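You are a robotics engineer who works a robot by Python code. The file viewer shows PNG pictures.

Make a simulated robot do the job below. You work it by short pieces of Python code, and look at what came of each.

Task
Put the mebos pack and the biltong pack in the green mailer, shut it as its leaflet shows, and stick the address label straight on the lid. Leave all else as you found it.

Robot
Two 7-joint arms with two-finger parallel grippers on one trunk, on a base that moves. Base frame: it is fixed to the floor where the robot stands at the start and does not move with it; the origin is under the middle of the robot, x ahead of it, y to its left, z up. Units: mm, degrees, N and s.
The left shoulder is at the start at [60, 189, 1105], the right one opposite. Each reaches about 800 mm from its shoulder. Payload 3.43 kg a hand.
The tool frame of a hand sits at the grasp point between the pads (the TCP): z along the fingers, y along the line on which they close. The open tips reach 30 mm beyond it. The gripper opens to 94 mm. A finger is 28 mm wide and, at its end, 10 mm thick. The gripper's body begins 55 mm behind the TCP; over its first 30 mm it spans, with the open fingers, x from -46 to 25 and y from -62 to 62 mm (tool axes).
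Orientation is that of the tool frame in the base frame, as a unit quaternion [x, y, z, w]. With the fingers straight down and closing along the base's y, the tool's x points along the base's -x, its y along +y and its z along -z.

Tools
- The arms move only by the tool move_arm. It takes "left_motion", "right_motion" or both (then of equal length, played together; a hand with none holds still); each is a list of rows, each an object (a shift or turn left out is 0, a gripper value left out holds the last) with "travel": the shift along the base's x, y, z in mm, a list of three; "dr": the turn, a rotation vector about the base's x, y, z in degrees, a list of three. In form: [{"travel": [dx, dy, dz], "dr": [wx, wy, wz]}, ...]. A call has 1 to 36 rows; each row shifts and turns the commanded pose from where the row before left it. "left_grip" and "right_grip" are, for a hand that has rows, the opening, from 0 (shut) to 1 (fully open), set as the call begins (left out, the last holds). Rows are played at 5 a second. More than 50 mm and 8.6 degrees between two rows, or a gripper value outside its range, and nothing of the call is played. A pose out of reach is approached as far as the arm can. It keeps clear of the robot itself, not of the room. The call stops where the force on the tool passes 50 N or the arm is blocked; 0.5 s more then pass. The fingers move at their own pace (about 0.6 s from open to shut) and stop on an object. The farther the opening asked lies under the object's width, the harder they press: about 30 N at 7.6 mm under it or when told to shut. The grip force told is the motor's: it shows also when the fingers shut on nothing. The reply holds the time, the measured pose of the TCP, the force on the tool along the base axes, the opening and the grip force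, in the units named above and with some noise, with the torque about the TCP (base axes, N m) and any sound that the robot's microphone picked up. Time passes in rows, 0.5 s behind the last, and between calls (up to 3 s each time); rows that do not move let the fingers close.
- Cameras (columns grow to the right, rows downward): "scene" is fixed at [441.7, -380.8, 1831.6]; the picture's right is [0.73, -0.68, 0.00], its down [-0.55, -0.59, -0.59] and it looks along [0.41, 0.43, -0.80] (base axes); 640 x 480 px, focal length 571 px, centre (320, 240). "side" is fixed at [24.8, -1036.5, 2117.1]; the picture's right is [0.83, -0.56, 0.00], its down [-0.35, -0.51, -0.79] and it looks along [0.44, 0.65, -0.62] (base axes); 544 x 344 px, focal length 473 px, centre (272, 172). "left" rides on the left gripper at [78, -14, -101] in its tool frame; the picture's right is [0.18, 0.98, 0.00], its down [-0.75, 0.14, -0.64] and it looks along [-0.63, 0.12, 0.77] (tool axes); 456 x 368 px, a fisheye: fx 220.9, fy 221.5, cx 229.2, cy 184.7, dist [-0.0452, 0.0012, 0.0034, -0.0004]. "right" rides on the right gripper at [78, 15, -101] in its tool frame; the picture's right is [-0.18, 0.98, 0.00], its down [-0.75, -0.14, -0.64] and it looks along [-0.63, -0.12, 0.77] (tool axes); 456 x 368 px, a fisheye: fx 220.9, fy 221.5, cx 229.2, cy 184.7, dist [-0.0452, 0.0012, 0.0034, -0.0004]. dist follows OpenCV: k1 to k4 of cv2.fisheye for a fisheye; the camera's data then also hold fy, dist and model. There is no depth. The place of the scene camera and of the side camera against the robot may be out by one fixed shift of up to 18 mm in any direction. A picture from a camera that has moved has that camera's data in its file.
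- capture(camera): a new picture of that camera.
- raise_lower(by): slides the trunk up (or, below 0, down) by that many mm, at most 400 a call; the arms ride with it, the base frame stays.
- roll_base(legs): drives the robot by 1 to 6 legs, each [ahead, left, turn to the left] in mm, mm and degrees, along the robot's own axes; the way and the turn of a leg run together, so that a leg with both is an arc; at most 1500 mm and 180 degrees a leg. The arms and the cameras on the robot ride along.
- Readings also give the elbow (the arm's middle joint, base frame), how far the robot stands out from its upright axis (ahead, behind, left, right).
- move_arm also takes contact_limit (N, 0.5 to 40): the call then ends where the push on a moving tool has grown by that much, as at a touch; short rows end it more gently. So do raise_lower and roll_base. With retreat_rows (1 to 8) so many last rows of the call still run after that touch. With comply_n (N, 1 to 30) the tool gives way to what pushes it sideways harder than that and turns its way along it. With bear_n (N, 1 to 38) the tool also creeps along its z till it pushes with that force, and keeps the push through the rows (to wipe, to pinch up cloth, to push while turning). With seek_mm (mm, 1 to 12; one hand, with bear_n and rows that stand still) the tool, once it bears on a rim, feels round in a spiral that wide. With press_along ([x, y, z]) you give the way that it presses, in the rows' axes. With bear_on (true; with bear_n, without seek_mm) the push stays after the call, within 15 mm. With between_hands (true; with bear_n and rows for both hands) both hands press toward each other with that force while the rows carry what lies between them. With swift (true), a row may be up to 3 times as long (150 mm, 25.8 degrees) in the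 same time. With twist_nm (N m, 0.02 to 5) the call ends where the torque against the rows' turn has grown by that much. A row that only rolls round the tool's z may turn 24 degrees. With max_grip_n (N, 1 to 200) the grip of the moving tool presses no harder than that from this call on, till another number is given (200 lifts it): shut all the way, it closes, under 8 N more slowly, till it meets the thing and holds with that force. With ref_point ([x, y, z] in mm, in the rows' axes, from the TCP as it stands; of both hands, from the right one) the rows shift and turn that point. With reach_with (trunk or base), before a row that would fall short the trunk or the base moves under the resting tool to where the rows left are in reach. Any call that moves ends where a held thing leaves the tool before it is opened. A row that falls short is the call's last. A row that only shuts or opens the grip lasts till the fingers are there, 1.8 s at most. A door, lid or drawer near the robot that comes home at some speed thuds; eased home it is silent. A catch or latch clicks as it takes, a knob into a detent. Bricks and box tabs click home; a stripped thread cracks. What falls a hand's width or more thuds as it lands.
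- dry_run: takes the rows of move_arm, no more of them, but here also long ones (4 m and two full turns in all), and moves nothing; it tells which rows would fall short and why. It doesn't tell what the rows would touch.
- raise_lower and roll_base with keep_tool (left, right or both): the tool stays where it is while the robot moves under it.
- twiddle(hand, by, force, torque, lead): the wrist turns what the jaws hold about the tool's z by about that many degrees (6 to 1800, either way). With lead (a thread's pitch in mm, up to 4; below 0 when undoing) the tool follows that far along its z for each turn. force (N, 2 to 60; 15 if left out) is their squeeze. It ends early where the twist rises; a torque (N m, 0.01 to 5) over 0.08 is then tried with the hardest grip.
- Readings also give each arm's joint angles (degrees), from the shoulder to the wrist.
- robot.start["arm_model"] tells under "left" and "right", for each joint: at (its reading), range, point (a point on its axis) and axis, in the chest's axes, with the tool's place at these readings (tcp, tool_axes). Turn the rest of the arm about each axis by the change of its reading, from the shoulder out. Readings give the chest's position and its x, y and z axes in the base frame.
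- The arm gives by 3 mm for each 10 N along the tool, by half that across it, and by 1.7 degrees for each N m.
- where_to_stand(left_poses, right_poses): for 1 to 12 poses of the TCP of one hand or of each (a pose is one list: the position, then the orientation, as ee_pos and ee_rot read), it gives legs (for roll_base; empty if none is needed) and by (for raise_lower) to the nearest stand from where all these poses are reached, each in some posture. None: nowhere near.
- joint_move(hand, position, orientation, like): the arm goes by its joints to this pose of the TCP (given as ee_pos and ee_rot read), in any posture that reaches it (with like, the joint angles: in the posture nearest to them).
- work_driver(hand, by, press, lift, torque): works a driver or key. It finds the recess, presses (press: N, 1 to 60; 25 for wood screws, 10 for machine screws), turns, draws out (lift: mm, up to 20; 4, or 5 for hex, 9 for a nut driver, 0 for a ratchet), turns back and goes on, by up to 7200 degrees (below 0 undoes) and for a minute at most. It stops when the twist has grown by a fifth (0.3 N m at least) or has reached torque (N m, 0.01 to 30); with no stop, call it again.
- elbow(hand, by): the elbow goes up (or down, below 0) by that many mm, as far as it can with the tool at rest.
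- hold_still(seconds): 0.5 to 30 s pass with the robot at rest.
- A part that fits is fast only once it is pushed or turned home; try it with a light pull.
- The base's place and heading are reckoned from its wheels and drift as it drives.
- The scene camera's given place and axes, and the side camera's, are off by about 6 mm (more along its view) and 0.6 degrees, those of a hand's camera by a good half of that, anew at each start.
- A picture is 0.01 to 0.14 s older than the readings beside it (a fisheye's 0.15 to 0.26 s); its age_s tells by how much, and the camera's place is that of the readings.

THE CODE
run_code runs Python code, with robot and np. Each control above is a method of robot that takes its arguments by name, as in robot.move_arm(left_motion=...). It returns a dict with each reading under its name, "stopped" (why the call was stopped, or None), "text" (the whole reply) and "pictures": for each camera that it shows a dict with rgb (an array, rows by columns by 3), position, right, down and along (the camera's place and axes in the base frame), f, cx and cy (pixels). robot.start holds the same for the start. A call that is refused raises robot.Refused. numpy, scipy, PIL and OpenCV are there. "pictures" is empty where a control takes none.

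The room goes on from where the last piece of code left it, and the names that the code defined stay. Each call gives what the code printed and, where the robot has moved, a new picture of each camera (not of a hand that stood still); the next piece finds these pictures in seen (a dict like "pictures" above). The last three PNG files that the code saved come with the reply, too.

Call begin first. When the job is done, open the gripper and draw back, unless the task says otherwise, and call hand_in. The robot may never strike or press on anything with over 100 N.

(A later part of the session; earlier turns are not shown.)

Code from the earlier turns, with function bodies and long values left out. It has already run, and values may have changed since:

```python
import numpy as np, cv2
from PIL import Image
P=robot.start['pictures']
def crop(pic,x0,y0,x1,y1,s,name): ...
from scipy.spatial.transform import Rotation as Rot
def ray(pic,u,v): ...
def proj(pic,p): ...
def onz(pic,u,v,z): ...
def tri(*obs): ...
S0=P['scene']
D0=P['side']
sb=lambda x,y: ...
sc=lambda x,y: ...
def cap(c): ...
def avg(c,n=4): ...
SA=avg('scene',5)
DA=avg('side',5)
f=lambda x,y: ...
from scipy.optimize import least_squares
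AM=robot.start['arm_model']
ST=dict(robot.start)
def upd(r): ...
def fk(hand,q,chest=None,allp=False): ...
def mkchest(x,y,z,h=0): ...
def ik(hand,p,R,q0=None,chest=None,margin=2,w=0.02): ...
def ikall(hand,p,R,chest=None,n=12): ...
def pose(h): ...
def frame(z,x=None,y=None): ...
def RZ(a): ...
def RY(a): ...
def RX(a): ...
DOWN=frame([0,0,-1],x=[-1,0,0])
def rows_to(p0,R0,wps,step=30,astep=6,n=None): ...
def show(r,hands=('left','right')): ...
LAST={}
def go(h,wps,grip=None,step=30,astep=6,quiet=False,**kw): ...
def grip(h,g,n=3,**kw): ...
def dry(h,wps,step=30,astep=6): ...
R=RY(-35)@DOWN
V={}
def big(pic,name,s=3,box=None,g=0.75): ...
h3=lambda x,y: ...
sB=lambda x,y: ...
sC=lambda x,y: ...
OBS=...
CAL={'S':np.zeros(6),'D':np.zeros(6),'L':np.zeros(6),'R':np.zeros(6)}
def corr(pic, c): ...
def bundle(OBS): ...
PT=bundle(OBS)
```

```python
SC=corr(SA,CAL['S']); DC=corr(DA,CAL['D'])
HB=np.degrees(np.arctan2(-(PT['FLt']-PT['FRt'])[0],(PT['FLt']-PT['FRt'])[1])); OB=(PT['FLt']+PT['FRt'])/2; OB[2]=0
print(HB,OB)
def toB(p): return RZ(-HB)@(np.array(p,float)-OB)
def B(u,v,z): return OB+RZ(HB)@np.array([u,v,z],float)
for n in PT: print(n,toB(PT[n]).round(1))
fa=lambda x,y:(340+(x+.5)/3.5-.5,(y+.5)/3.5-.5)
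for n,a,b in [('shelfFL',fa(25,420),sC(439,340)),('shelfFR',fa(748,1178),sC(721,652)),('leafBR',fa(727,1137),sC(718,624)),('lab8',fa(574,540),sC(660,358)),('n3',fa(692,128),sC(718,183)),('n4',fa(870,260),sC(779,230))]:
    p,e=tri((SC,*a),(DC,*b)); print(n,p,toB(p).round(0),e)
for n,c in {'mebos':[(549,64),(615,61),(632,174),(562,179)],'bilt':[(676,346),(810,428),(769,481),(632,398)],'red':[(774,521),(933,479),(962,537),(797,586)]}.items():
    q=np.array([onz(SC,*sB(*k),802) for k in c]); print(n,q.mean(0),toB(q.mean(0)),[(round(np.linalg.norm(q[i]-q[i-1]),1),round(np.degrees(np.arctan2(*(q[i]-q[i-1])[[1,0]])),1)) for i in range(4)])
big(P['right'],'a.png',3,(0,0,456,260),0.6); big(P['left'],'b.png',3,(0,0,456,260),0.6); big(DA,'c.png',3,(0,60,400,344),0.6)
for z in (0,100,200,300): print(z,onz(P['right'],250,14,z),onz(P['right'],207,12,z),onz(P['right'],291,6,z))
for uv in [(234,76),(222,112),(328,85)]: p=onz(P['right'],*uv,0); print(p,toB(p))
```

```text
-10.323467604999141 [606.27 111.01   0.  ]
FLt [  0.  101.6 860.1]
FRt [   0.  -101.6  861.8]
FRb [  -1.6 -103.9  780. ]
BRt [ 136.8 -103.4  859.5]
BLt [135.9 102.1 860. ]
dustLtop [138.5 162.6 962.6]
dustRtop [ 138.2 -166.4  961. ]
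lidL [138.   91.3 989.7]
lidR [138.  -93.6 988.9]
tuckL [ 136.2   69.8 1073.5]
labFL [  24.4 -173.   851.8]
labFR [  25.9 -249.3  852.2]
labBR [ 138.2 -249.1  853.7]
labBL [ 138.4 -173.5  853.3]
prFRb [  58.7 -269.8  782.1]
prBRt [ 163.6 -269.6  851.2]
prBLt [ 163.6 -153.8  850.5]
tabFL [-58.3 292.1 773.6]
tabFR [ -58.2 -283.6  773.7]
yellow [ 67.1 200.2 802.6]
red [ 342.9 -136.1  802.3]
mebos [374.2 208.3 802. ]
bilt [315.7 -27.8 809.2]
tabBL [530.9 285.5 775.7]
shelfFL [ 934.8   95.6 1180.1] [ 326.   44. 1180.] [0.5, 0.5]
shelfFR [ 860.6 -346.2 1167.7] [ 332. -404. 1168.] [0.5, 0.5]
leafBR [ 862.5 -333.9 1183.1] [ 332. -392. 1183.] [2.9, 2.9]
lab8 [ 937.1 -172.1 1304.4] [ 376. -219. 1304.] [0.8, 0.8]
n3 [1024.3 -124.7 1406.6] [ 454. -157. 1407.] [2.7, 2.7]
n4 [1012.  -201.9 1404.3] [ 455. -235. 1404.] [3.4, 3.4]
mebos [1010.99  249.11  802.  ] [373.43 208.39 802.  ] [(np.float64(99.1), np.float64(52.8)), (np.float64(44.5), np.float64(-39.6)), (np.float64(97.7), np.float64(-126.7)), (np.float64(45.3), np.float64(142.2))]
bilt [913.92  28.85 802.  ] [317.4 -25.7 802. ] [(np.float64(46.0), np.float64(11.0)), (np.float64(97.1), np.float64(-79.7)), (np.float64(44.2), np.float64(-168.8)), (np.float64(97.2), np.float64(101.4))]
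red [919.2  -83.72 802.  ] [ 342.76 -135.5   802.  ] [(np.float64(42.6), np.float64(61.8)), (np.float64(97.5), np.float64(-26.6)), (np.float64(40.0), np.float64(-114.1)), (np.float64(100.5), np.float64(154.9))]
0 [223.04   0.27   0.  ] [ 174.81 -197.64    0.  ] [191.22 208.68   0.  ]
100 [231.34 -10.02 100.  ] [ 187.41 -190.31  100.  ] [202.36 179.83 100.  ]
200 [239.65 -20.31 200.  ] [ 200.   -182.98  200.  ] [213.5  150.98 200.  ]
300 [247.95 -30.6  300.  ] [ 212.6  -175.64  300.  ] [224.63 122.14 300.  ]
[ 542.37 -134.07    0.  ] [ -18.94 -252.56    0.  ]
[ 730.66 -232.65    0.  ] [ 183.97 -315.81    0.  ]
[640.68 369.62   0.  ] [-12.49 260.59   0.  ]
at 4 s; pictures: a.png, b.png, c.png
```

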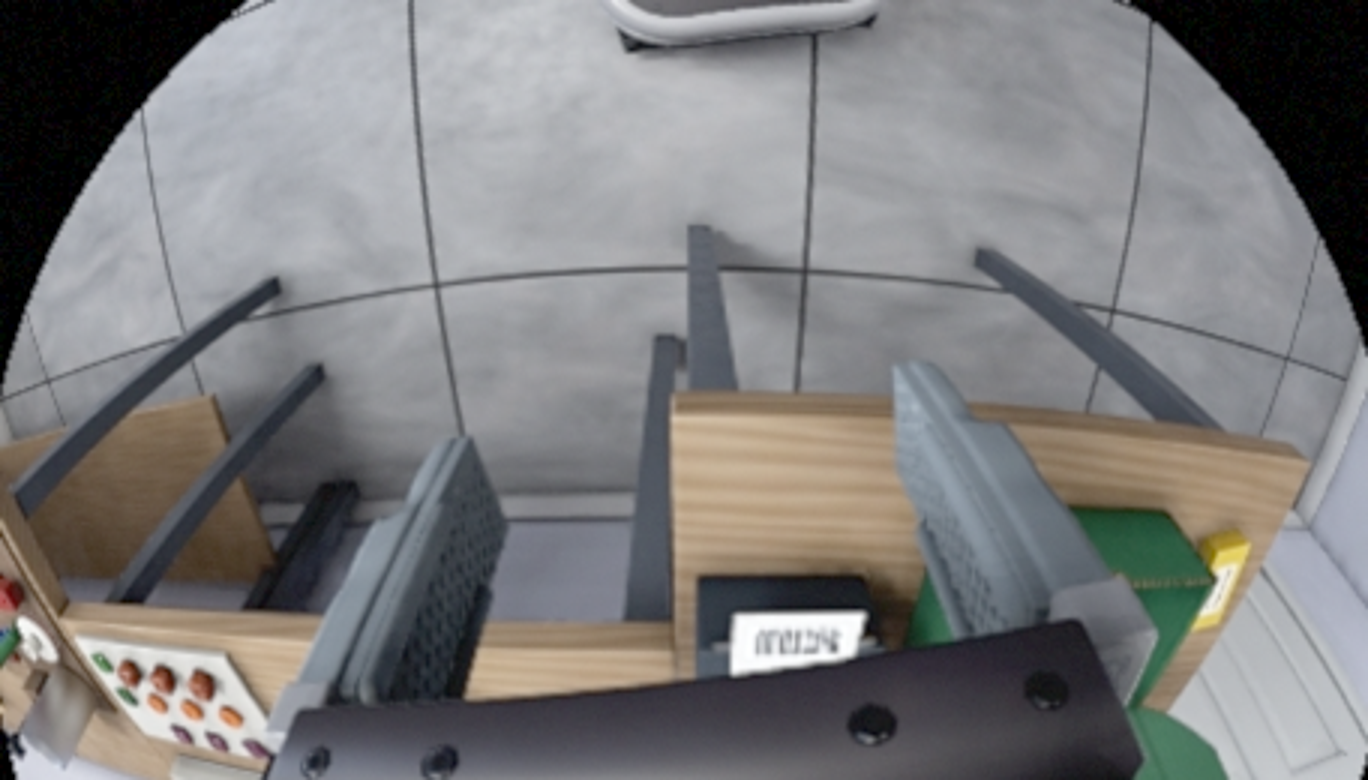

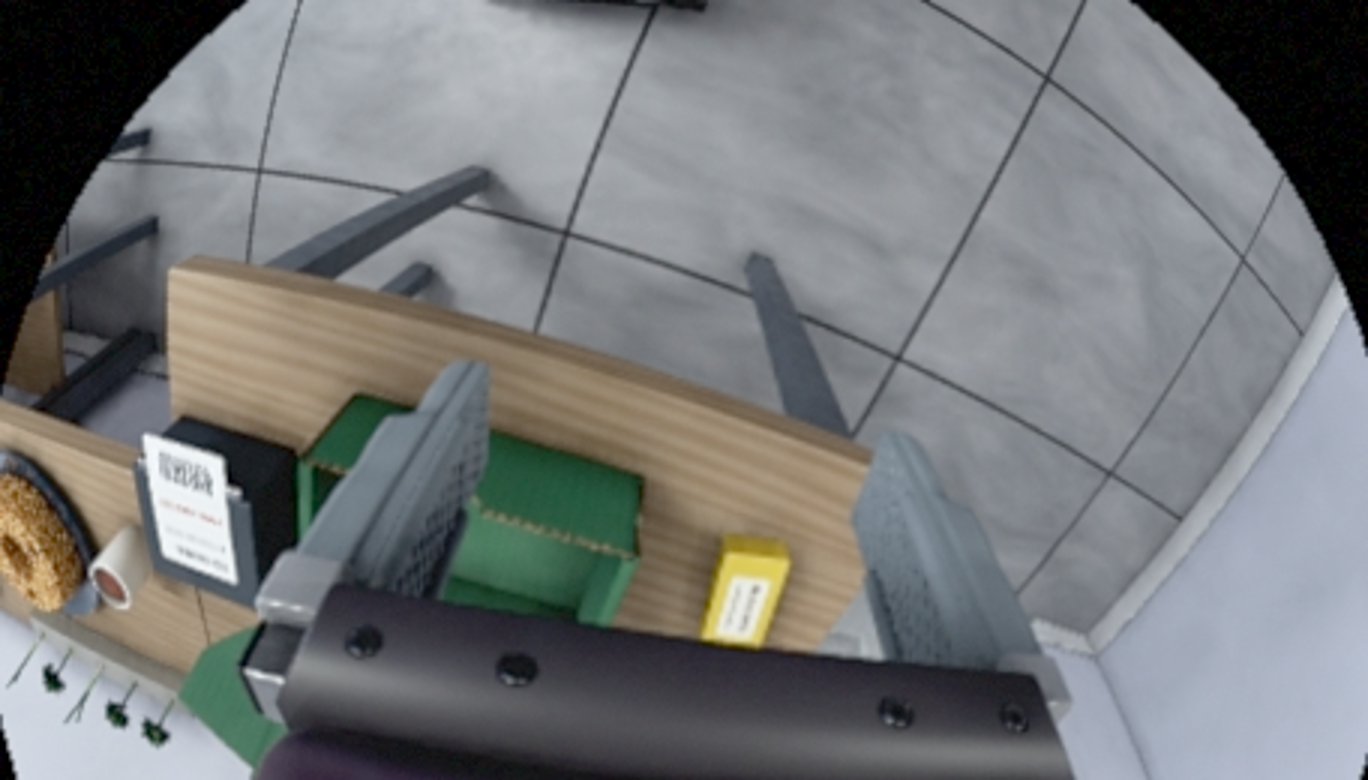

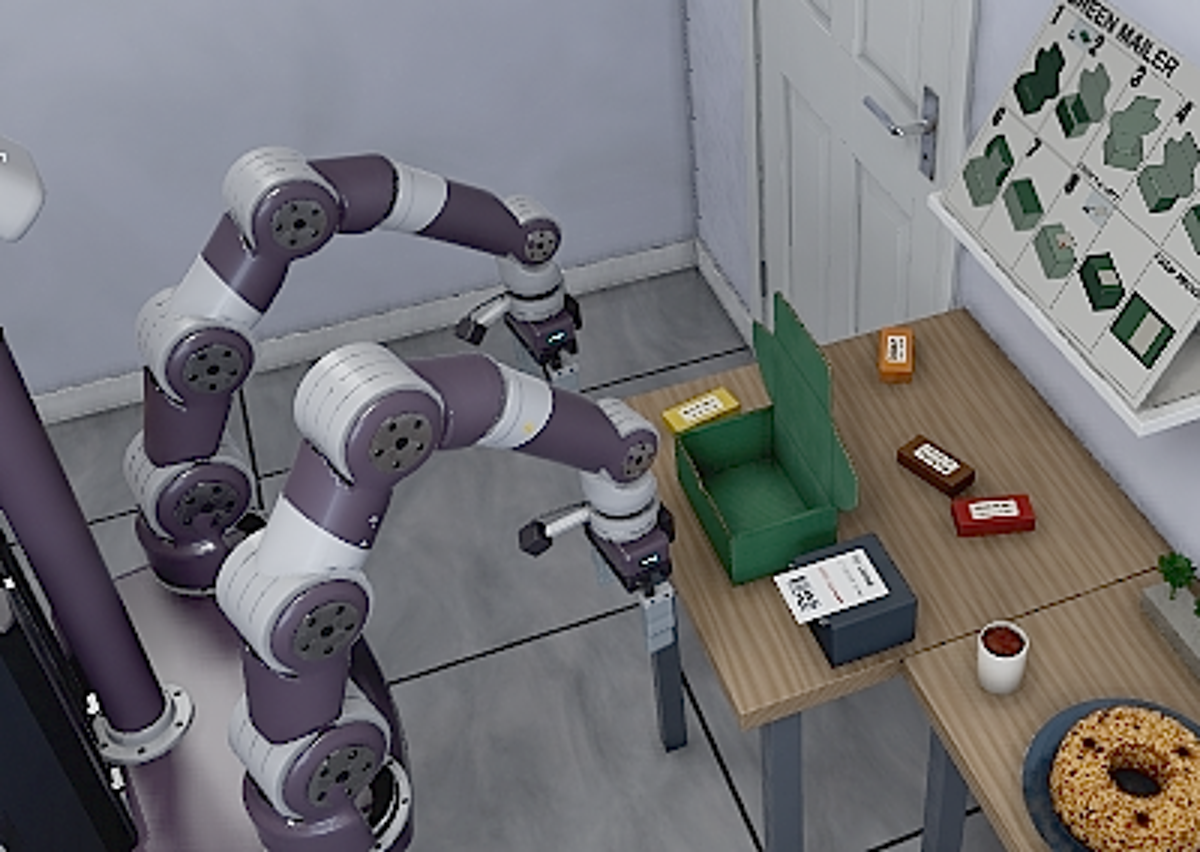

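```python
# obstacles as boxes in the mailer's frame (lo, hi)
OBST={'table':([-58,-290,740],[531,290,778]),'shelf':([325,-410,1140],[531,50,1185]),'leaf':([340,-400,1185],[531,45,1500]),
'lid':([135,-93,860],[141,93,1075]),'dust':([135,-167,860],[141,165,990]),'printer':([24,-271,778],[165,-152,855]),
'front':([0,-102,778],[4,102,861]),'back':([133,-102,778],[137,102,861]),'wl':([0,92,778],[137,102,861]),'wr':([0,-102,778],[137,-92,861]),
'yellow':([15,170,778],[120,230,803]),'red':([290,-170,778],[395,-100,803])}
def dbox(P_,lo,hi): return np.linalg.norm(np.maximum(np.maximum(np.array(lo)-P_,P_-np.array(hi)),0),axis=1)
def hand_spheres(hand,p,R,w=94):
    L=[]
    for s in (-1,1):
        for z in np.arange(-55,26,10):
            for x in (-9,9): L.append([x,s*(w/2+(5 if z>-10 else 8)),z,5 if z>-10 else 8])
    for x in (-36,-10,15):
        for y in (-52,-26,0,26,52):
            for z in (-65,-80,-100): L.append([x,y,z,10])
    for z in (-110,-135,-160,-185): L.append([0,0,z,43])
    sy=-14 if hand=='left' else 15
    L+=[[88,sy,-112,24],[65,sy,-125,14]]
    L=np.array(L,float); return L[:,:3]@R.T+p,L[:,3]
def arm_spheres(hand,q,chest=None,w=94):
    p,R,J=fk(hand,q,chest,True); C,r=hand_spheres(hand,p,R,w); C=list(C); r=list(r); tag=['hand']*len(r)
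    for a,b,rad,t in [(1,2,62,'up'),(2,3,60,'up'),(3,4,55,'elb'),(4,5,42,'fore')]:
        for s in np.linspace(0,1,7): C.append(J[a]+(J[b]-J[a])*s); r.append(rad); tag.append(t)
    return np.array(C),np.array(r),tag
def clear(hand,q,chest=None,w=94,skip=(),n=3):
    C,r,tag=arm_spheres(hand,q,chest,w); Cb=(C-OB)@RZ(HB); out=[]
    for k,(lo,hi) in OBST.items():
        if k in skip: continue
        d=dbox(Cb,lo,hi)-r; i=d.argmin(); out.append((int(d[i]),k,tag[i]))
    return sorted(out)[:n]
def BR(R): return RZ(HB)@R
def chestB(u,v,z,h): p=B(u,v,z); return mkchest(p[0],p[1],z,HB+h)
T=12
tests={'mebos':(B(374,208,813),BR(RZ(63)@RY(-T)@DOWN)),'bilt':(B(317,-26,813),BR(RZ(-69)@RY(-T)@DOWN)),'biltup':(B(290,-10,870),BR(RZ(-69)@RY(-T)@DOWN)),
'side':(B(270,250,900),BR(RZ(-30)@RY(-T)@DOWN)),'side2':(B(130,270,930),BR(RY(-T)@DOWN)),
'over':(B(50,25,930),BR(RY(-T)@DOWN)),'in1':(B(78,26,817),BR(RY(-T)@DOWN)),'in2':(B(78,-26,817),BR(RY(-T)@DOWN))}
for ch in [(-290,65,1105,-30),(-270,70,1105,-30),(-270,70,1030,-30),(-270,70,1170,-30),(-270,110,1105,-40)]:
    print(ch); c=chestB(*ch)
    for k,(p,R) in tests.items():
        q,ep,er=ik('left',p,R,[30,25,20,90,0,40,0],c); print('  ',k,q,ep,er,clear('left',q,c,60,skip=('table',),n=2))
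```

```text
(-290, 65, 1105, -30)
   mebos [ 26.7  57.   20.4  61.2 -18.   38.   80.2] 0.0 0.0 [(84, 'lid', 'elb'), (97, 'shelf', 'fore')]
   bilt [  7.5  53.1  23.3  65.5  17.   31.  -60.5] 0.0 0.0 [(43, 'red', 'hand'), (45, 'lid', 'elb')]
   biltup [  8.   39.   26.9  76.2  17.2  30.9 -61.3] 0.0 0.0 [(39, 'shelf', 'fore'), (63, 'lid', 'fore')]
   side [ 40.8  21.5  35.9  90.2  18.9  24.6 -57.5] 0.0 0.0 [(82, 'dust', 'hand'), (138, 'lid', 'hand')]
   side2 [ 46.9  -8.   46.7 118.   16.2  12.3 -32.4] 0.0 0.0 [(43, 'dust', 'hand'), (96, 'yellow', 'hand')]
   over [-18.7 -16.   55.2 115.2 -27.3  19.8  74.1] 0.0 0.0 [(48, 'wl', 'hand'), (53, 'lid', 'hand')]
   in1 [-13.8  27.2  35.4 120.4  35.7 -14.2   8.4] 0.0 0.0 [(11, 'wl', 'hand'), (25, 'dust', 'hand')]
   in2 [-21.3  39.2  17.3 123.1  52.8 -11.7  -1.6] 0.0 0.0 [(11, 'wr', 'hand'), (25, 'dust', 'hand')]
(-270, 70, 1105, -30)
   mebos [ 26.   51.9  25.1  65.1 -19.6  34.8  82.9] 0.0 0.0 [(95, 'shelf', 'fore'), (96, 'lid', 'elb')]
   bilt [  6.   49.1  27.1  68.5  18.2  28.  -60.5] 0.0 0.0 [(43, 'red', 'hand'), (46, 'shelf', 'fore')]
   biltup [  6.4  35.3  30.   79.1  18.2  28.4 -60.9] 0.0 0.0 [(38, 'shelf', 'fore'), (67, 'lid', 'fore')]
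   side [ 40.6  16.6  40.2  92.7  20.4  22.7 -58.9] 0.0 0.0 [(82, 'dust', 'hand'), (138, 'lid', 'hand')]
   side2 [ 47.2 -13.4  50.2 120.5  17.1  11.8 -33.6] 0.0 0.0 [(44, 'dust', 'hand'), (95, 'yellow', 'hand')]
   over [-23.5 -16.   53.6 118.2 -29.8  19.5  81.3] 0.0 0.0 [(48, 'wl', 'hand'), (53, 'lid', 'hand')]
   in1 [-18.   25.4  37.9 121.1  36.1 -15.1  12.3] 0.0 0.0 [(11, 'wl', 'hand'), (25, 'dust', 'hand')]
   in2 [-25.1  37.6  19.7 123.5  52.5 -12.4   2.7] 0.0 0.0 [(11, 'wr', 'hand'), (25, 'dust', 'hand')]
(-270, 70, 1030, -30)
   mebos [ 25.9  43.3  21.5  70.9 -17.   40.9  79.6] 0.0 0.0 [(77, 'lid', 'elb'), (100, 'shelf', 'fore')]
   bilt [  6.   40.6  22.9  74.6  15.1  34.4 -56.9] 0.0 0.0 [(34, 'lid', 'elb'), (43, 'red', 'hand')]
   biltup [  6.4  28.8  23.3  83.8  14.4  36.6 -56.4] 0.0 0.0 [(42, 'shelf', 'fore'), (54, 'lid', 'fore')]
   side [ 40.6  12.5  27.7  99.6  14.7  31.9 -52.5] 0.0 0.0 [(82, 'dust', 'hand'), (138, 'lid', 'hand')]
   side2 [ 47.2 -12.6  26.8 130.5   8.5  24.1 -24.6] 0.0 0.0 [(44, 'dust', 'hand'), (95, 'yellow', 'hand')]
   over [-23.5 -16.   32.  127.2 -18.8  31.   69.1] 0.0 0.0 [(48, 'wl', 'hand'), (53, 'lid', 'hand')]
   in1 [-17.9 -16.   68.2 104.9 -31.2  17.2  77.4] 0.0 0.0 [(11, 'wl', 'hand'), (24, 'dust', 'hand')]
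   in2 [-25.1  -7.5  64.4  97.1 -27.8  21.3  80.6] 0.0 0.0 [(11, 'wr', 'hand'), (24, 'dust', 'hand')]
(-270, 70, 1170, -30)
   mebos [ 26.   61.7  26.2  57.8 -21.5  31.5  85.2] 0.0 0.0 [(91, 'shelf', 'fore'), (106, 'leaf', 'elb')]
   bilt [  6.   58.6  29.   60.7  20.7  24.6 -63.2] 0.0 0.0 [(40, 'shelf', 'fore'), (43, 'red', 'hand')]
   biltup [  6.4  42.3  36.2  71.1  21.8  23.5 -64.9] 0.0 0.0 [(35, 'shelf', 'fore'), (70, 'leaf', 'fore')]
   side [ 40.6  19.7  54.9  79.7  25.4  18.3 -64.2] 0.0 0.0 [(82, 'dust', 'hand'), (138, 'lid', 'hand')]
   side2 [ 47.2  13.1  37.3 128.  -19.5 -10.4   2.4] 0.0 0.0 [(44, 'dust', 'hand'), (96, 'yellow', 'hand')]
   over [-23.5  22.   24.5 135.7  46.  -13.4   7.7] 0.0 0.0 [(48, 'wl', 'hand'), (53, 'lid', 'hand')]
   in1 [-18.   32.4  50.5 105.9  28.2 -19.   20.5] 0.0 0.0 [(11, 'wl', 'hand'), (25, 'dust', 'hand')]
   in2 [-25.1  41.6  36.  107.1  40.7 -15.1  14.8] 0.0 0.0 [(11, 'wr', 'hand'), (25, 'dust', 'hand')]
(-270, 110, 1105, -40)
   mebos [ 34.2  46.9  30.2  68.2 -21.4  32.2  86.7] 0.0 0.0 [(94, 'shelf', 'fore'), (108, 'lid', 'elb')]
   bilt [ 13.4  46.   30.1  70.7  18.9  25.5 -59. ] 0.0 0.0 [(42, 'shelf', 'fore'), (43, 'red', 'hand')]
   biltup [ 13.7  32.3  32.6  81.4  18.6  26.1 -58.9] 0.0 0.0 [(37, 'shelf', 'fore'), (70, 'lid', 'fore')]
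   side [ 49.1  11.   45.1  95.3  21.7  20.6 -58.9] 0.0 0.0 [(82, 'dust', 'hand'), (138, 'lid', 'hand')]
   side2 [ 55.4 -16.   49.2 126.4  19.5   9.3 -34.4] 0.0 0.0 [(43, 'dust', 'hand'), (96, 'yellow', 'hand')]
   over [-19.8 -16.   53.4 118.5 -30.4  20.7  88. ] 0.0 0.0 [(48, 'wl', 'hand'), (53, 'lid', 'hand')]
   in1 [-13.9  25.5  37.6 121.9  38.9 -15.5  15.4] 0.0 0.0 [(11, 'wl', 'hand'), (24, 'dust', 'hand')]
   in2 [-20.1  -6.5  87.5  76.4 -32.5  19.5  90.6] 0.0 0.0 [(11, 'wr', 'hand'), (25, 'dust', 'hand')]
at 4 s; pictures: none, as the robot has not moved
```

```python
go('left',([300,430,1075],RZ(40)@RY(-15)@DOWN))
go('right',([340,-300,1040],RZ(-20)@RY(-10)@DOWN))
tgt=B(-295,65,0)-np.r_[ST['robot x, y, heading'][:2],0]; hd=HB-30
d=RZ(-hd)@tgt; print(tgt,d)
r=upd(robot.roll_base(legs=[[0,0,hd],[float(d[0]),float(d[1]),0]])); print(r['text'])
```

```text
t=7.2 stopped=None
 left p=[ 301.   429.9 1075. ] z=[ 0.2   0.16 -0.97] x=[-0.74 -0.62 -0.26] F=[-0.4, -0.6, 0.4] w=94.2 gf=0.0 q=[46.3, -5.3, 17.2, 115.8, 3.1, 37.6, -8.7]
t=9.9 stopped=None
 right p=[ 338.7 -302.  1041.7] z=[ 0.16 -0.06 -0.98] x=[-0.93  0.34 -0.17] F=[0.0, -0.7, -0.2] w=93.9 gf=0.2 q=[22.2, -5.1, 16.0, 124.6, 0.7, 34.5, -2.8]
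[326.49 224.03   0.  ] [103.95 382.07   0.  ]
clock: 14.6
left_ee_pos: [831.0, 357.1, 1076.1]
left_ee_rot: [0.006, 0.992, 0.0, 0.129]
left_force: [0.6, 0.6, 0.6]
left_moment: [0.03, 0.01, 0.03]
left_gripper_width: 94.2
left_gripper_force: 0.1
left_joint angles: [46.2, -5.3, 17.2, 115.8, 2.8, 37.6, -8.4]
left_elbow: [544.7, 334.1, 1412.1]
right_ee_pos: [388.0, -225.6, 1041.4]
right_ee_rot: [0.501, 0.861, -0.045, 0.074]
right_force: [0.5, 0.4, -0.9]
right_moment: [-0.03, 0.02, 0.0]
right_gripper_width: 93.9
right_gripper_force: 0.0
right_joint angles: [22.2, -5.1, 16.0, 124.6, 0.6, 34.5, -2.7]
right_elbow: [272.5, -4.0, 1417.4]
trunk travel left (down, up): [-677.0, 313.0]
robot x, y, heading: [321.8, 223.3, -40.4]
stands out: [377.0, 247.0, 488.0, 363.0]
chest position: [325.1, 223.7, 1104.7]
chest axes: [[0.7606, -0.6492, -0.0007], [0.6492, 0.7606, -0.0009], [0.0011, 0.0002, 1.0]]
at 15 s; pictures: scene, right, left, side
```

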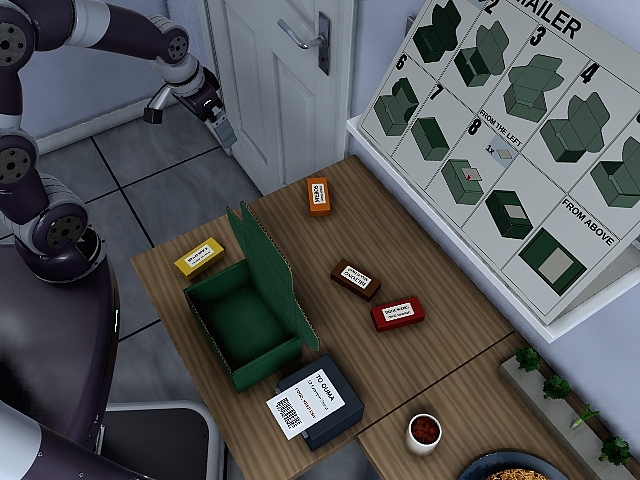

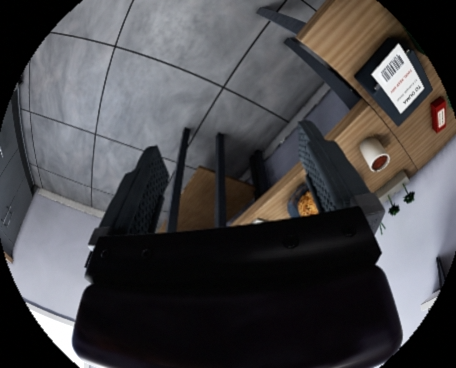

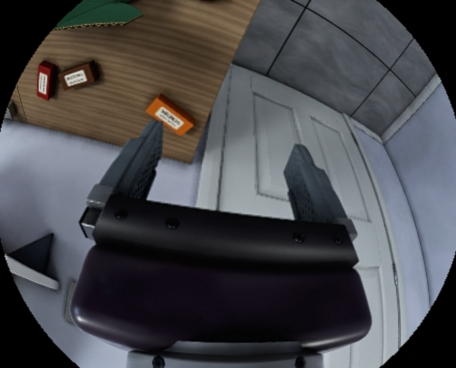

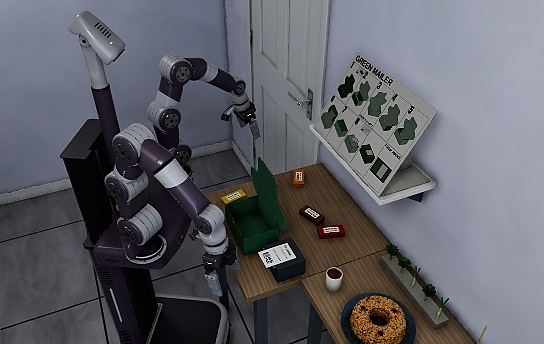

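```python
T=6
def chk(h,wps,w=94,skip=(),step=40):
    if isinstance(wps,tuple): wps=[wps]
    p0,R0=pose(h); q=np.array(ST[h+'_joint angles']); worst=(999,); 
    for row in rows_to(p0,R0,wps,step,8):
        p0=p0+row['travel']; R0=Rot.from_rotvec(np.radians(row['dr'])).as_matrix()@R0
        q,ep,er=ik(h,p0,R0,q)
        if ep>1.5 or er>1: print('  short',toB(p0).round(0),q,ep,er)
        c=clear(h,q,None,w,skip,1)[0]
        if c[0]<worst[0]: worst=c+(toB(p0).round(0),)
    print('worst',worst,'end q',q)
Rm=BR(RZ(63)@RY(-T)@DOWN)
wp=[(B(300,250,1000),BR(RZ(35)@RY(-10)@DOWN)),(B(374,208,900),Rm)]
chk('left',wp); dry('left',wp)
go('left',wp)
V['L2']=avg('left',2); big(V['L2'],'a.png',3,(0,0,456,260))
```

```text
worst (90, 'lid', 'hand', array([ 269.,  258., 1019.])) end q [29.6 51.7 11.7 64.9 -7.2 49.3 68.1]
every row is in reach
t=17.8 stopped=None
 left p=[1014.   246.2  900.4] z=[ 0.07  0.08 -0.99] x=[-0.6  -0.79 -0.1 ] F=[1.0, -0.4, 0.0] w=94.2 gf=0.2 q=[29.5, 51.2, 12.5, 64.4, -6.8, 49.3, 68.0]
at 18 s; pictures: scene, left, side, a.png
```

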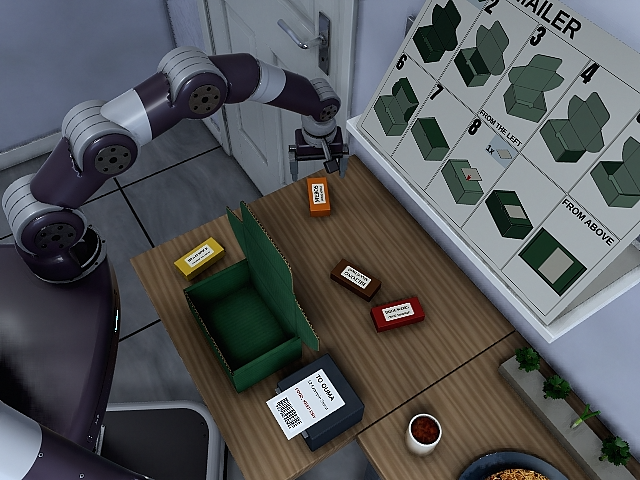

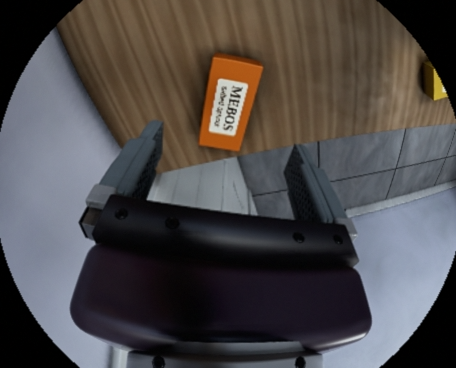

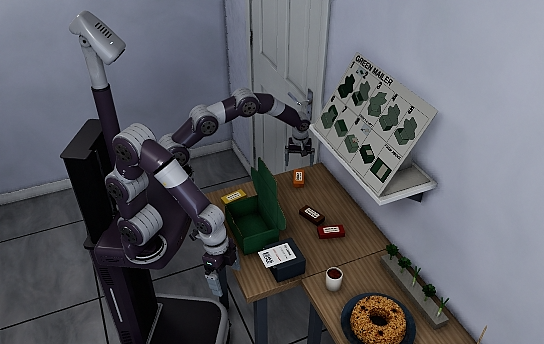

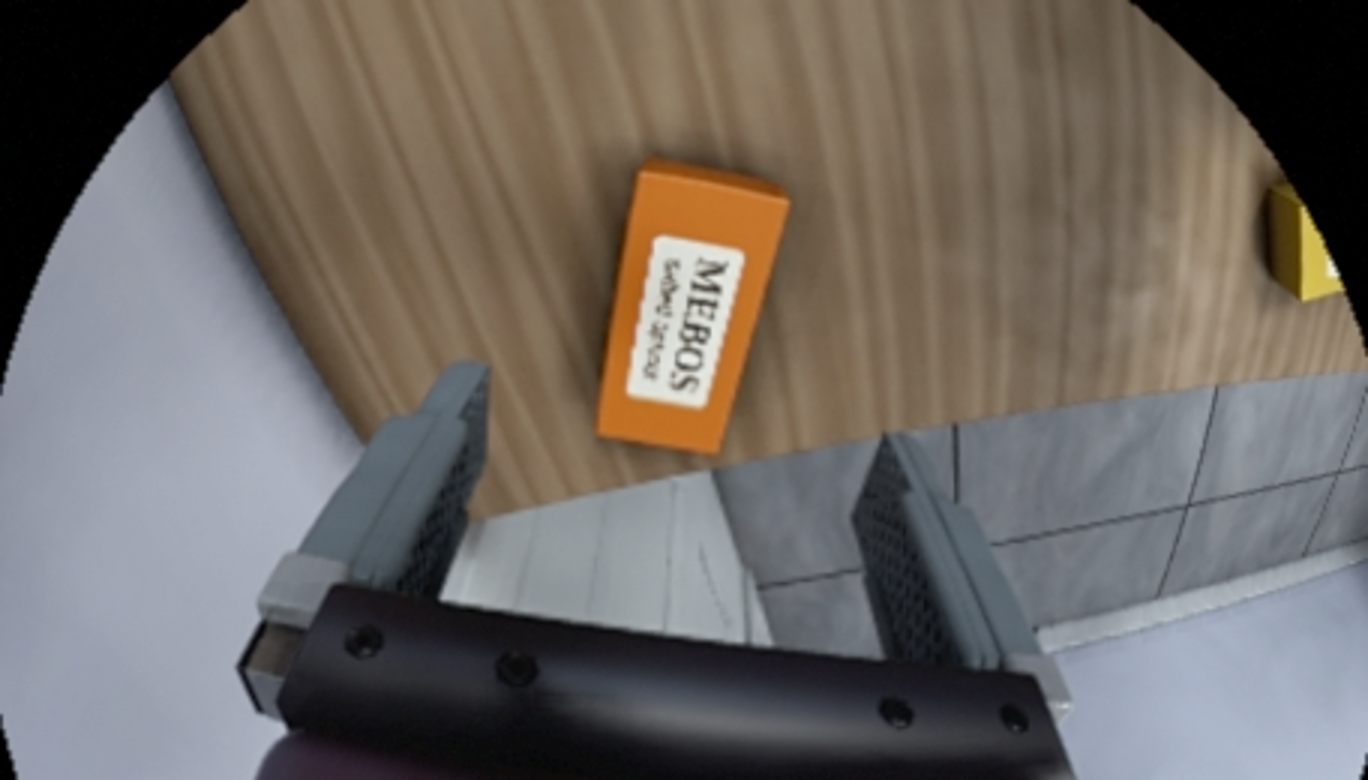

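```python
def rect(pic,pts,z,cam='L',s=3):
    c=corr(pic,CAL[cam]) if cam else pic
    q=np.array([onz(c,(x+.5)/s-.5,(y+.5)/s-.5,z) for x,y in pts]); qb=np.array([toB(k) for k in q])
    print('z',z,'centre B',qb.mean(0),[(round(float(np.linalg.norm(qb[i]-qb[i-1])),1),round(float(np.degrees(np.arctan2(*(qb[i]-qb[i-1])[[1,0]]))),1)) for i in range(4)])
    return qb
c=[(640,170),(791,201),(718,454),(597,435)]
for z in (798,802,806): rect(V['L2'],c,z)
rect(V['L2'],c,802,None)
```

```text
z 798 centre B [383.15 211.61 798.  ] [(100.4, -117.9), (45.6, 151.7), (99.7, 62.0), (45.4, -27.3)]
z 802 centre B [382.47 209.78 802.  ] [(98.4, -117.9), (44.7, 151.7), (97.6, 62.0), (44.5, -27.3)]
z 806 centre B [381.79 207.95 806.  ] [(96.4, -117.9), (43.8, 151.7), (95.6, 62.0), (43.5, -27.3)]
z 802 centre B [381.49 209.17 802.  ] [(96.3, -117.7), (43.9, 151.9), (95.6, 62.1), (43.6, -27.2)]
at 18 s; pictures: none, as the robot has not moved
```

```python
Rm=BR(RZ(62)@RY(-T)@DOWN)
c=np.array([382,209.5])-7*np.array([np.cos(np.radians(62)),np.sin(np.radians(62))])
go('left',[(B(*c,880),Rm),(B(*c,828),Rm)],grip=0.75,step=15)
r=go('left',(B(*c,800),Rm),step=3,contact_limit=4)
print(r['text'])
```

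```text
t=20.0 stopped=None
 left p=[1014.7  245.4  825.8] z=[ 0.07  0.09 -0.99] x=[-0.61 -0.78 -0.11] F=[0.9, -0.4, 0.9] w=70.8 gf=0.1 q=[29.2, 59.8, 14.4, 60.1, -8.1, 43.2, 69.0]
t=22.0 stopped=stopped in row 7 (left hand): the force on the tool changed by as much as was asked; the commanded pose now lies on the row's line, as far along as the tool got
 left p=[1014.9  244.1  812. ] z=[ 0.06  0.08 -0.99] x=[-0.62 -0.78 -0.11] F=[0.0, 0.0, 0.9] w=70.9 gf=0.3 q=[29.2, 61.9, 14.5, 58.8, -8.2, 42.4, 68.6]
clock: 22.0
left_ee_pos: [1014.9, 244.1, 812.0]
left_ee_rot: [-0.433, 0.9, 0.024, 0.047]
left_force: [0.0, 0.0, 0.9]
left_moment: [-0.02, -0.03, -0.01]
left_gripper_width: 70.9
left_gripper_force: 0.3
left_joint angles: [29.2, 61.9, 14.5, 58.8, -8.2, 42.4, 68.6]
left_elbow: [788.1, 270.5, 1184.4]
right_ee_pos: [387.9, -226.1, 1041.1]
right_ee_rot: [0.501, 0.861, -0.045, 0.074]
right_force: [-0.7, 0.5, 0.4]
right_moment: [0.0, -0.02, -0.02]
right_gripper_width: 93.9
right_gripper_force: 0.1
right_joint angles: [22.2, -5.2, 16.0, 124.7, 0.7, 34.5, -2.8]
right_elbow: [272.5, -4.0, 1417.4]
left joints allow a turn about the tool's z of: [240.0, -100.0]
trunk travel left (down, up): [-678.0, 312.0]
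robot x, y, heading: [321.7, 223.3, -40.4]
stands out: [566.0, 247.0, 503.0, 364.0]
chest position: [325.9, 224.5, 1105.6]
chest axes: [[0.7606, -0.6492, -0.0014], [0.6493, 0.7606, -0.0005], [0.0014, -0.0006, 1.0]]
stopped in row 7 (left hand): the force on the tool changed by as much as was asked; the commanded pose now lies on the row's line, as far along as the tool got
at 22 s; pictures: scene, left, side
```

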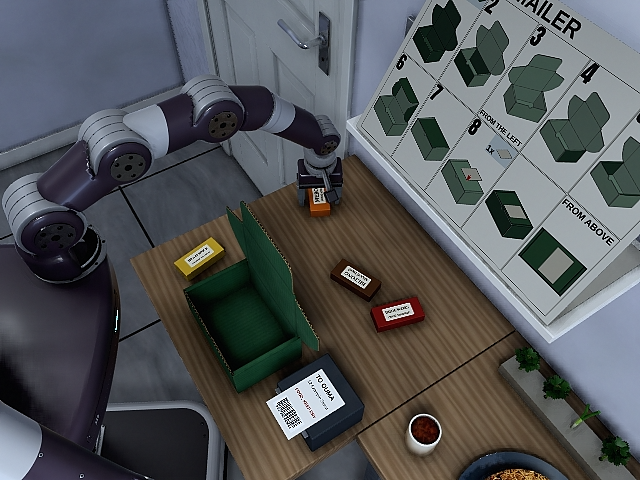

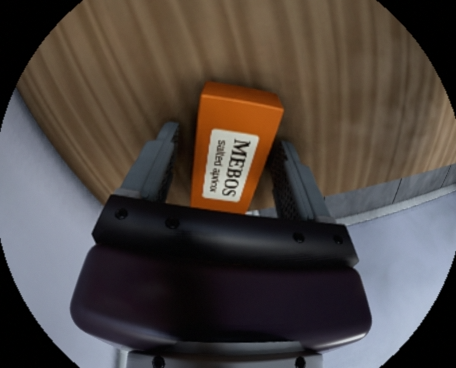

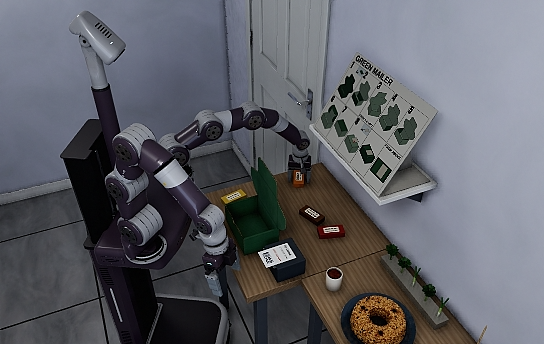

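```python
p,R=pose('left'); go('left',(p+[0,0,3],Rm),quiet=True)
grip('left',0,n=7,max_grip_n=18)
p,R=pose('left'); ZG=p[2]
go('left',(p+[0,0,40],Rm),step=12)
R0=BR(RY(-T)@DOWN)
wp=[(B(330,240,930),BR(RZ(40)@RY(-T)@DOWN)),(B(230,285,960),BR(RZ(10)@RY(-T)@DOWN)),(B(110,285,960),R0),(B(30,230,960),R0),(B(30,60,960),R0)]
chk('left',wp,50); dry('left',wp)
```

```text
t=25.2 stopped=None
 left p=[1015.1  244.2  815.8] z=[ 0.06  0.08 -0.99] x=[-0.61 -0.78 -0.1 ] F=[-0.5, -0.8, 0.5] w=45.1 gf=17.1 q=[29.3, 61.5, 14.5, 59.0, -7.7, 42.6, 68.6]
t=27.2 stopped=stopped in row 4 (left hand): the held thing left the tool; the commanded pose is now the measured one
 left p=[1014.3  244.8  854.1] z=[ 0.06  0.08 -0.99] x=[-0.62 -0.78 -0.1 ] F=[0.5, 0.6, -0.2] w=10.3 gf=0.1 q=[29.3, 56.2, 14.0, 61.8, -7.3, 45.5, 68.0]
worst (56, 'dust', 'hand', array([ 83., 267., 960.])) end q [-10.1 -11.   34.  132.1 -11.1  20.7  50.5]
left hand would fall short: row 5 (row 5: the arm would meet the robot's body; short by 170.0 mm and 0.0 degrees; another posture of the arm reaches the last pose; with reach_with the robot looks for a place from which the rows are in reach)
at 27 s; pictures: scene, left, side
```

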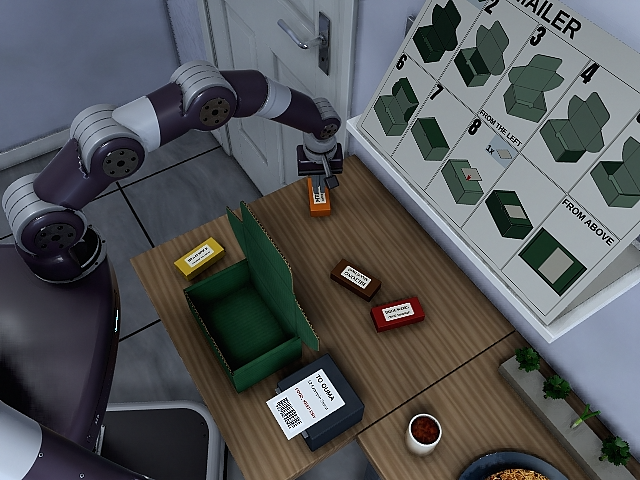

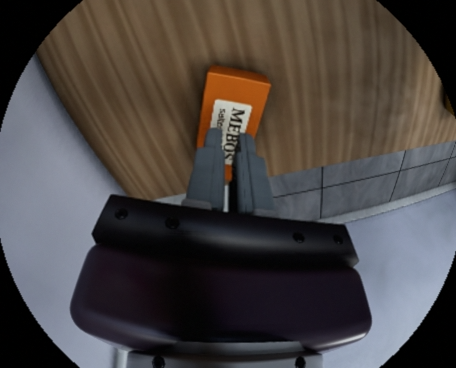

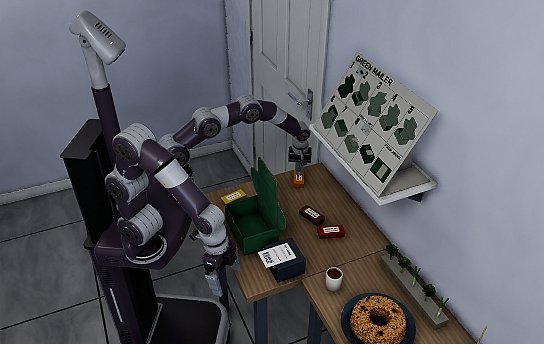

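```python
pic=cap('left'); big(pic,'a.png',5,(140,40,330,230))
crop(cap('scene'),270,120,370,230,8,'b.png')
p,R=pose('left'); c=corr(pic,CAL['L'])
def overlay(pic,segs,name,s=4,box=None,cam=None,g=0.75):
    c=corr(pic,CAL[cam]) if cam else pic
    box=box or (0,0,pic['rgb'].shape[1],pic['rgb'].shape[0])
    im=pic['rgb'][box[1]:box[3],box[0]:box[2]]; im=(255*(im/255.)**g).astype(np.uint8)
    im=cv2.resize(im,None,fx=s,fy=s,interpolation=cv2.INTER_CUBIC)
    for sg in segs:
        col=(255,0,255)
        if isinstance(sg,tuple): sg,col=sg
        sg=np.array(sg,float)
        pts=np.concatenate([np.linspace(sg[i],sg[i+1],12) for i in range(len(sg)-1)])
        uv=(proj(c,pts)-box[:2]+.5)*s-.5
        cv2.polylines(im,[np.round(uv*16).astype(np.int32)],False,col,1,cv2.LINE_AA,4)
    Image.fromarray(im).save(name)
w=ST['left_gripper_width']
segs=[[p+R@np.array(k) for k in [(14,s*w/2,-30),(14,s*w/2,30),(-14,s*w/2,30),(-14,s*w/2,-30)]] for s in (-1,1)]
overlay(pic,segs,'c.png',5,(140,40,330,230),'L')
print(w)
```

```text
10.3
at 27 s; pictures: a.png, b.png, c.png
```

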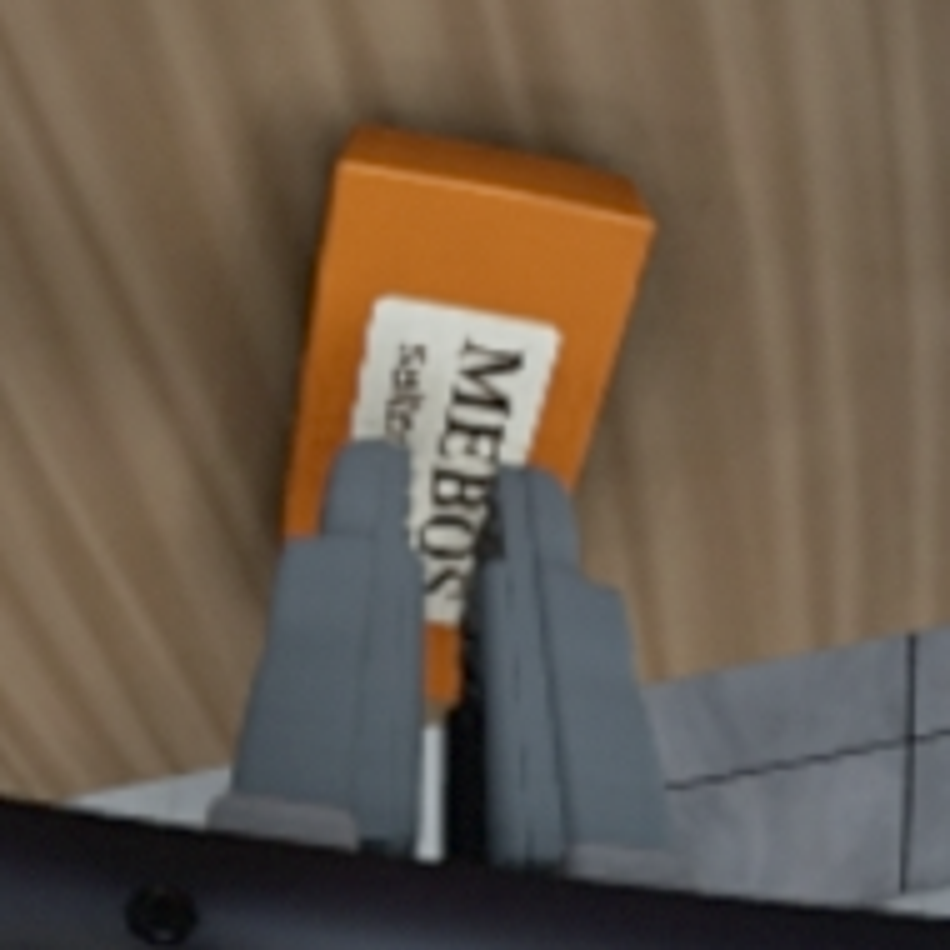

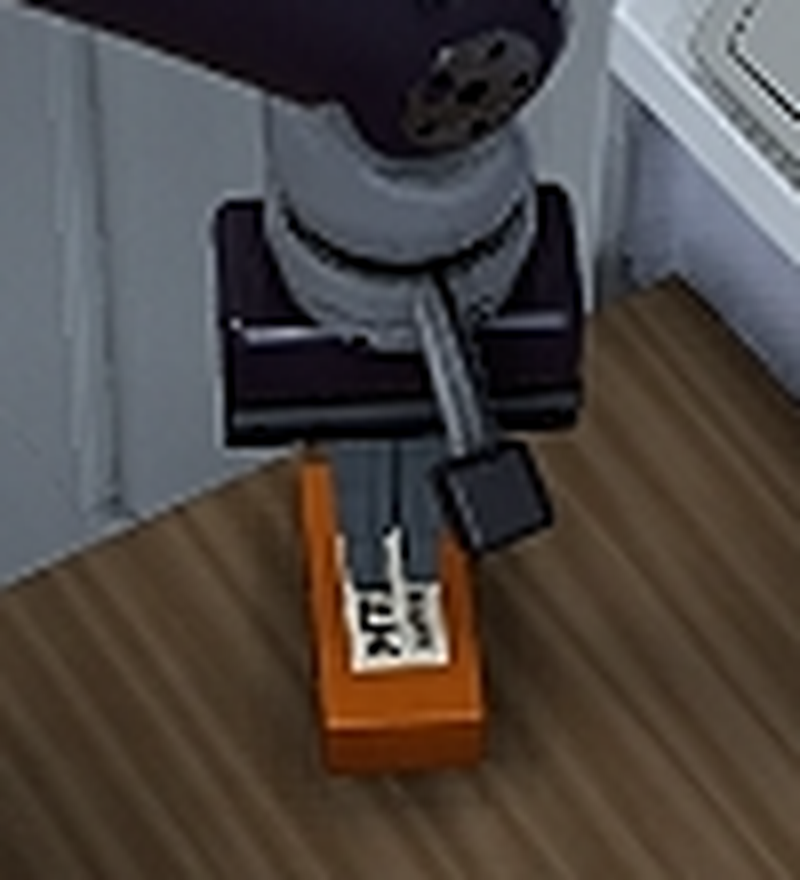

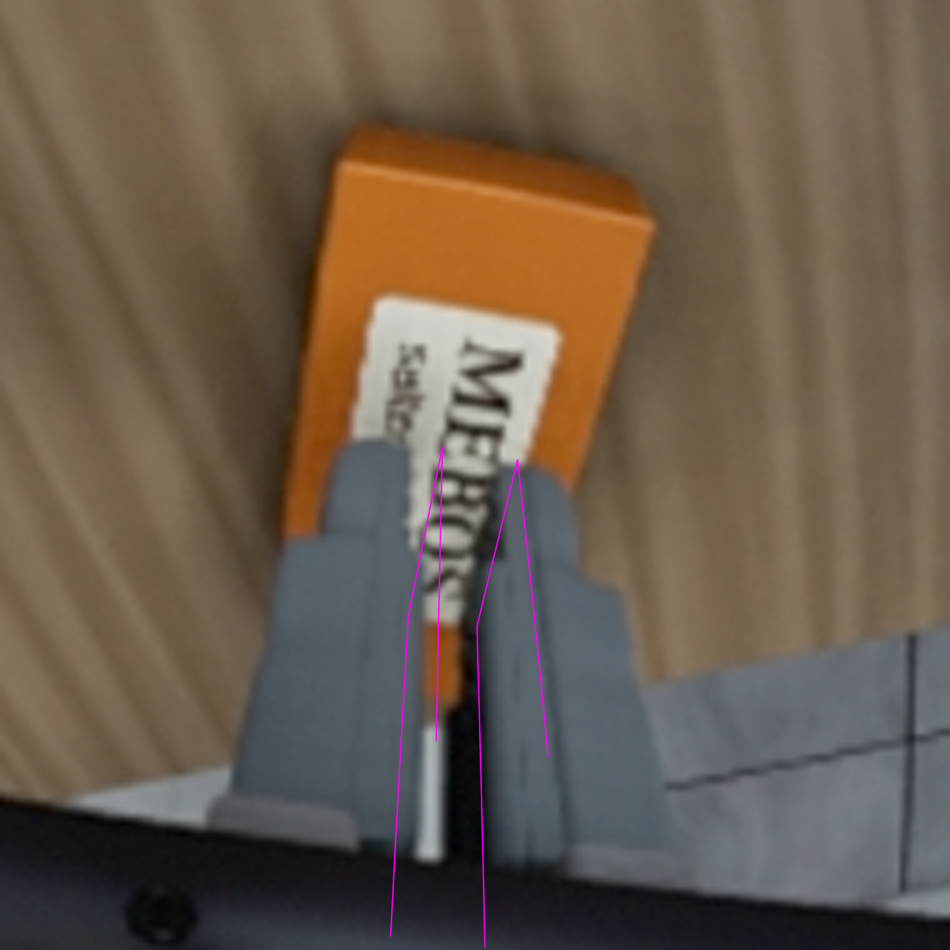

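```python
grip('left',0.75,n=3,max_grip_n=200)
V['L3']=avg('left',2); big(V['L3'],'a.png',3,(0,0,456,260))
T=2
Rm=BR(RZ(62)@RY(-T)@DOWN)
c=np.array([382,209.5])-2*np.array([np.cos(np.radians(62)),np.sin(np.radians(62))])
go('left',(B(*c,826),Rm),step=10)
r=go('left',(B(*c,800),Rm),step=2,contact_limit=4)
p,R=pose('left'); go('left',(p+[0,0,0.7],R))
grip('left',0,n=7)
big(cap('left'),'b.png',5,(140,40,330,230))
p,R=pose('left'); go('left',(p+[0,0,8],R),step=2)
big(cap('left'),'c.png',5,(140,40,330,230))
```

```text
t=28.4 stopped=None
 left p=[1014.4  246.5  854.9] z=[ 0.06  0.07 -1.  ] x=[-0.61 -0.78 -0.1 ] F=[-0.2, 0.7, 0.4] w=71.0 gf=0.0 q=[29.5, 56.1, 14.1, 61.9, -6.9, 45.1, 67.6]
t=29.5 stopped=None
 left p=[1018.2  246.   825.9] z=[ 0.02  0.03 -1.  ] x=[-0.62 -0.78 -0.04] F=[0.0, 0.2, 0.4] w=71.0 gf=0.1 q=[30.8, 62.3, 12.7, 57.0, -2.6, 47.0, 63.0]
t=32.0 stopped=stopped in row 10 (left hand): the force on the tool changed by as much as was asked; the commanded pose now lies on the row's line, as far along as the tool got
 left p=[1018.2  247.   811.2] z=[ 0.02  0.03 -1.  ] x=[-0.62 -0.78 -0.04] F=[0.5, 0.2, 0.6] w=71.0 gf=0.0 q=[30.8, 64.2, 12.9, 55.9, -2.6, 45.9, 62.9]
t=32.8 stopped=None
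 left p=[1018.5  245.7  810.5] z=[ 0.02  0.03 -1.  ] x=[-0.62 -0.78 -0.04] F=[-0.1, -0.2, 0.6] w=71.0 gf=0.1 q=[30.8, 64.3, 12.8, 55.8, -2.6, 46.1, 63.0]
t=34.6 stopped=None
 left p=[1018.5  245.7  810.9] z=[ 0.02  0.03 -1.  ] x=[-0.62 -0.79 -0.03] F=[1.0, 0.1, 1.6] w=45.3 gf=29.8 q=[30.8, 64.3, 12.8, 55.7, -2.5, 46.2, 63.2]
t=35.7 stopped=None
 left p=[1019.6  246.8  817.8] z=[ 0.02  0.03 -1.  ] x=[-0.62 -0.79 -0.03] F=[0.3, 0.4, -0.8] w=45.3 gf=30.1 q=[30.9, 63.3, 12.7, 56.3, -2.5, 46.9, 63.0]
at 36 s; pictures: scene, left, side, a.png, b.png, c.png
```

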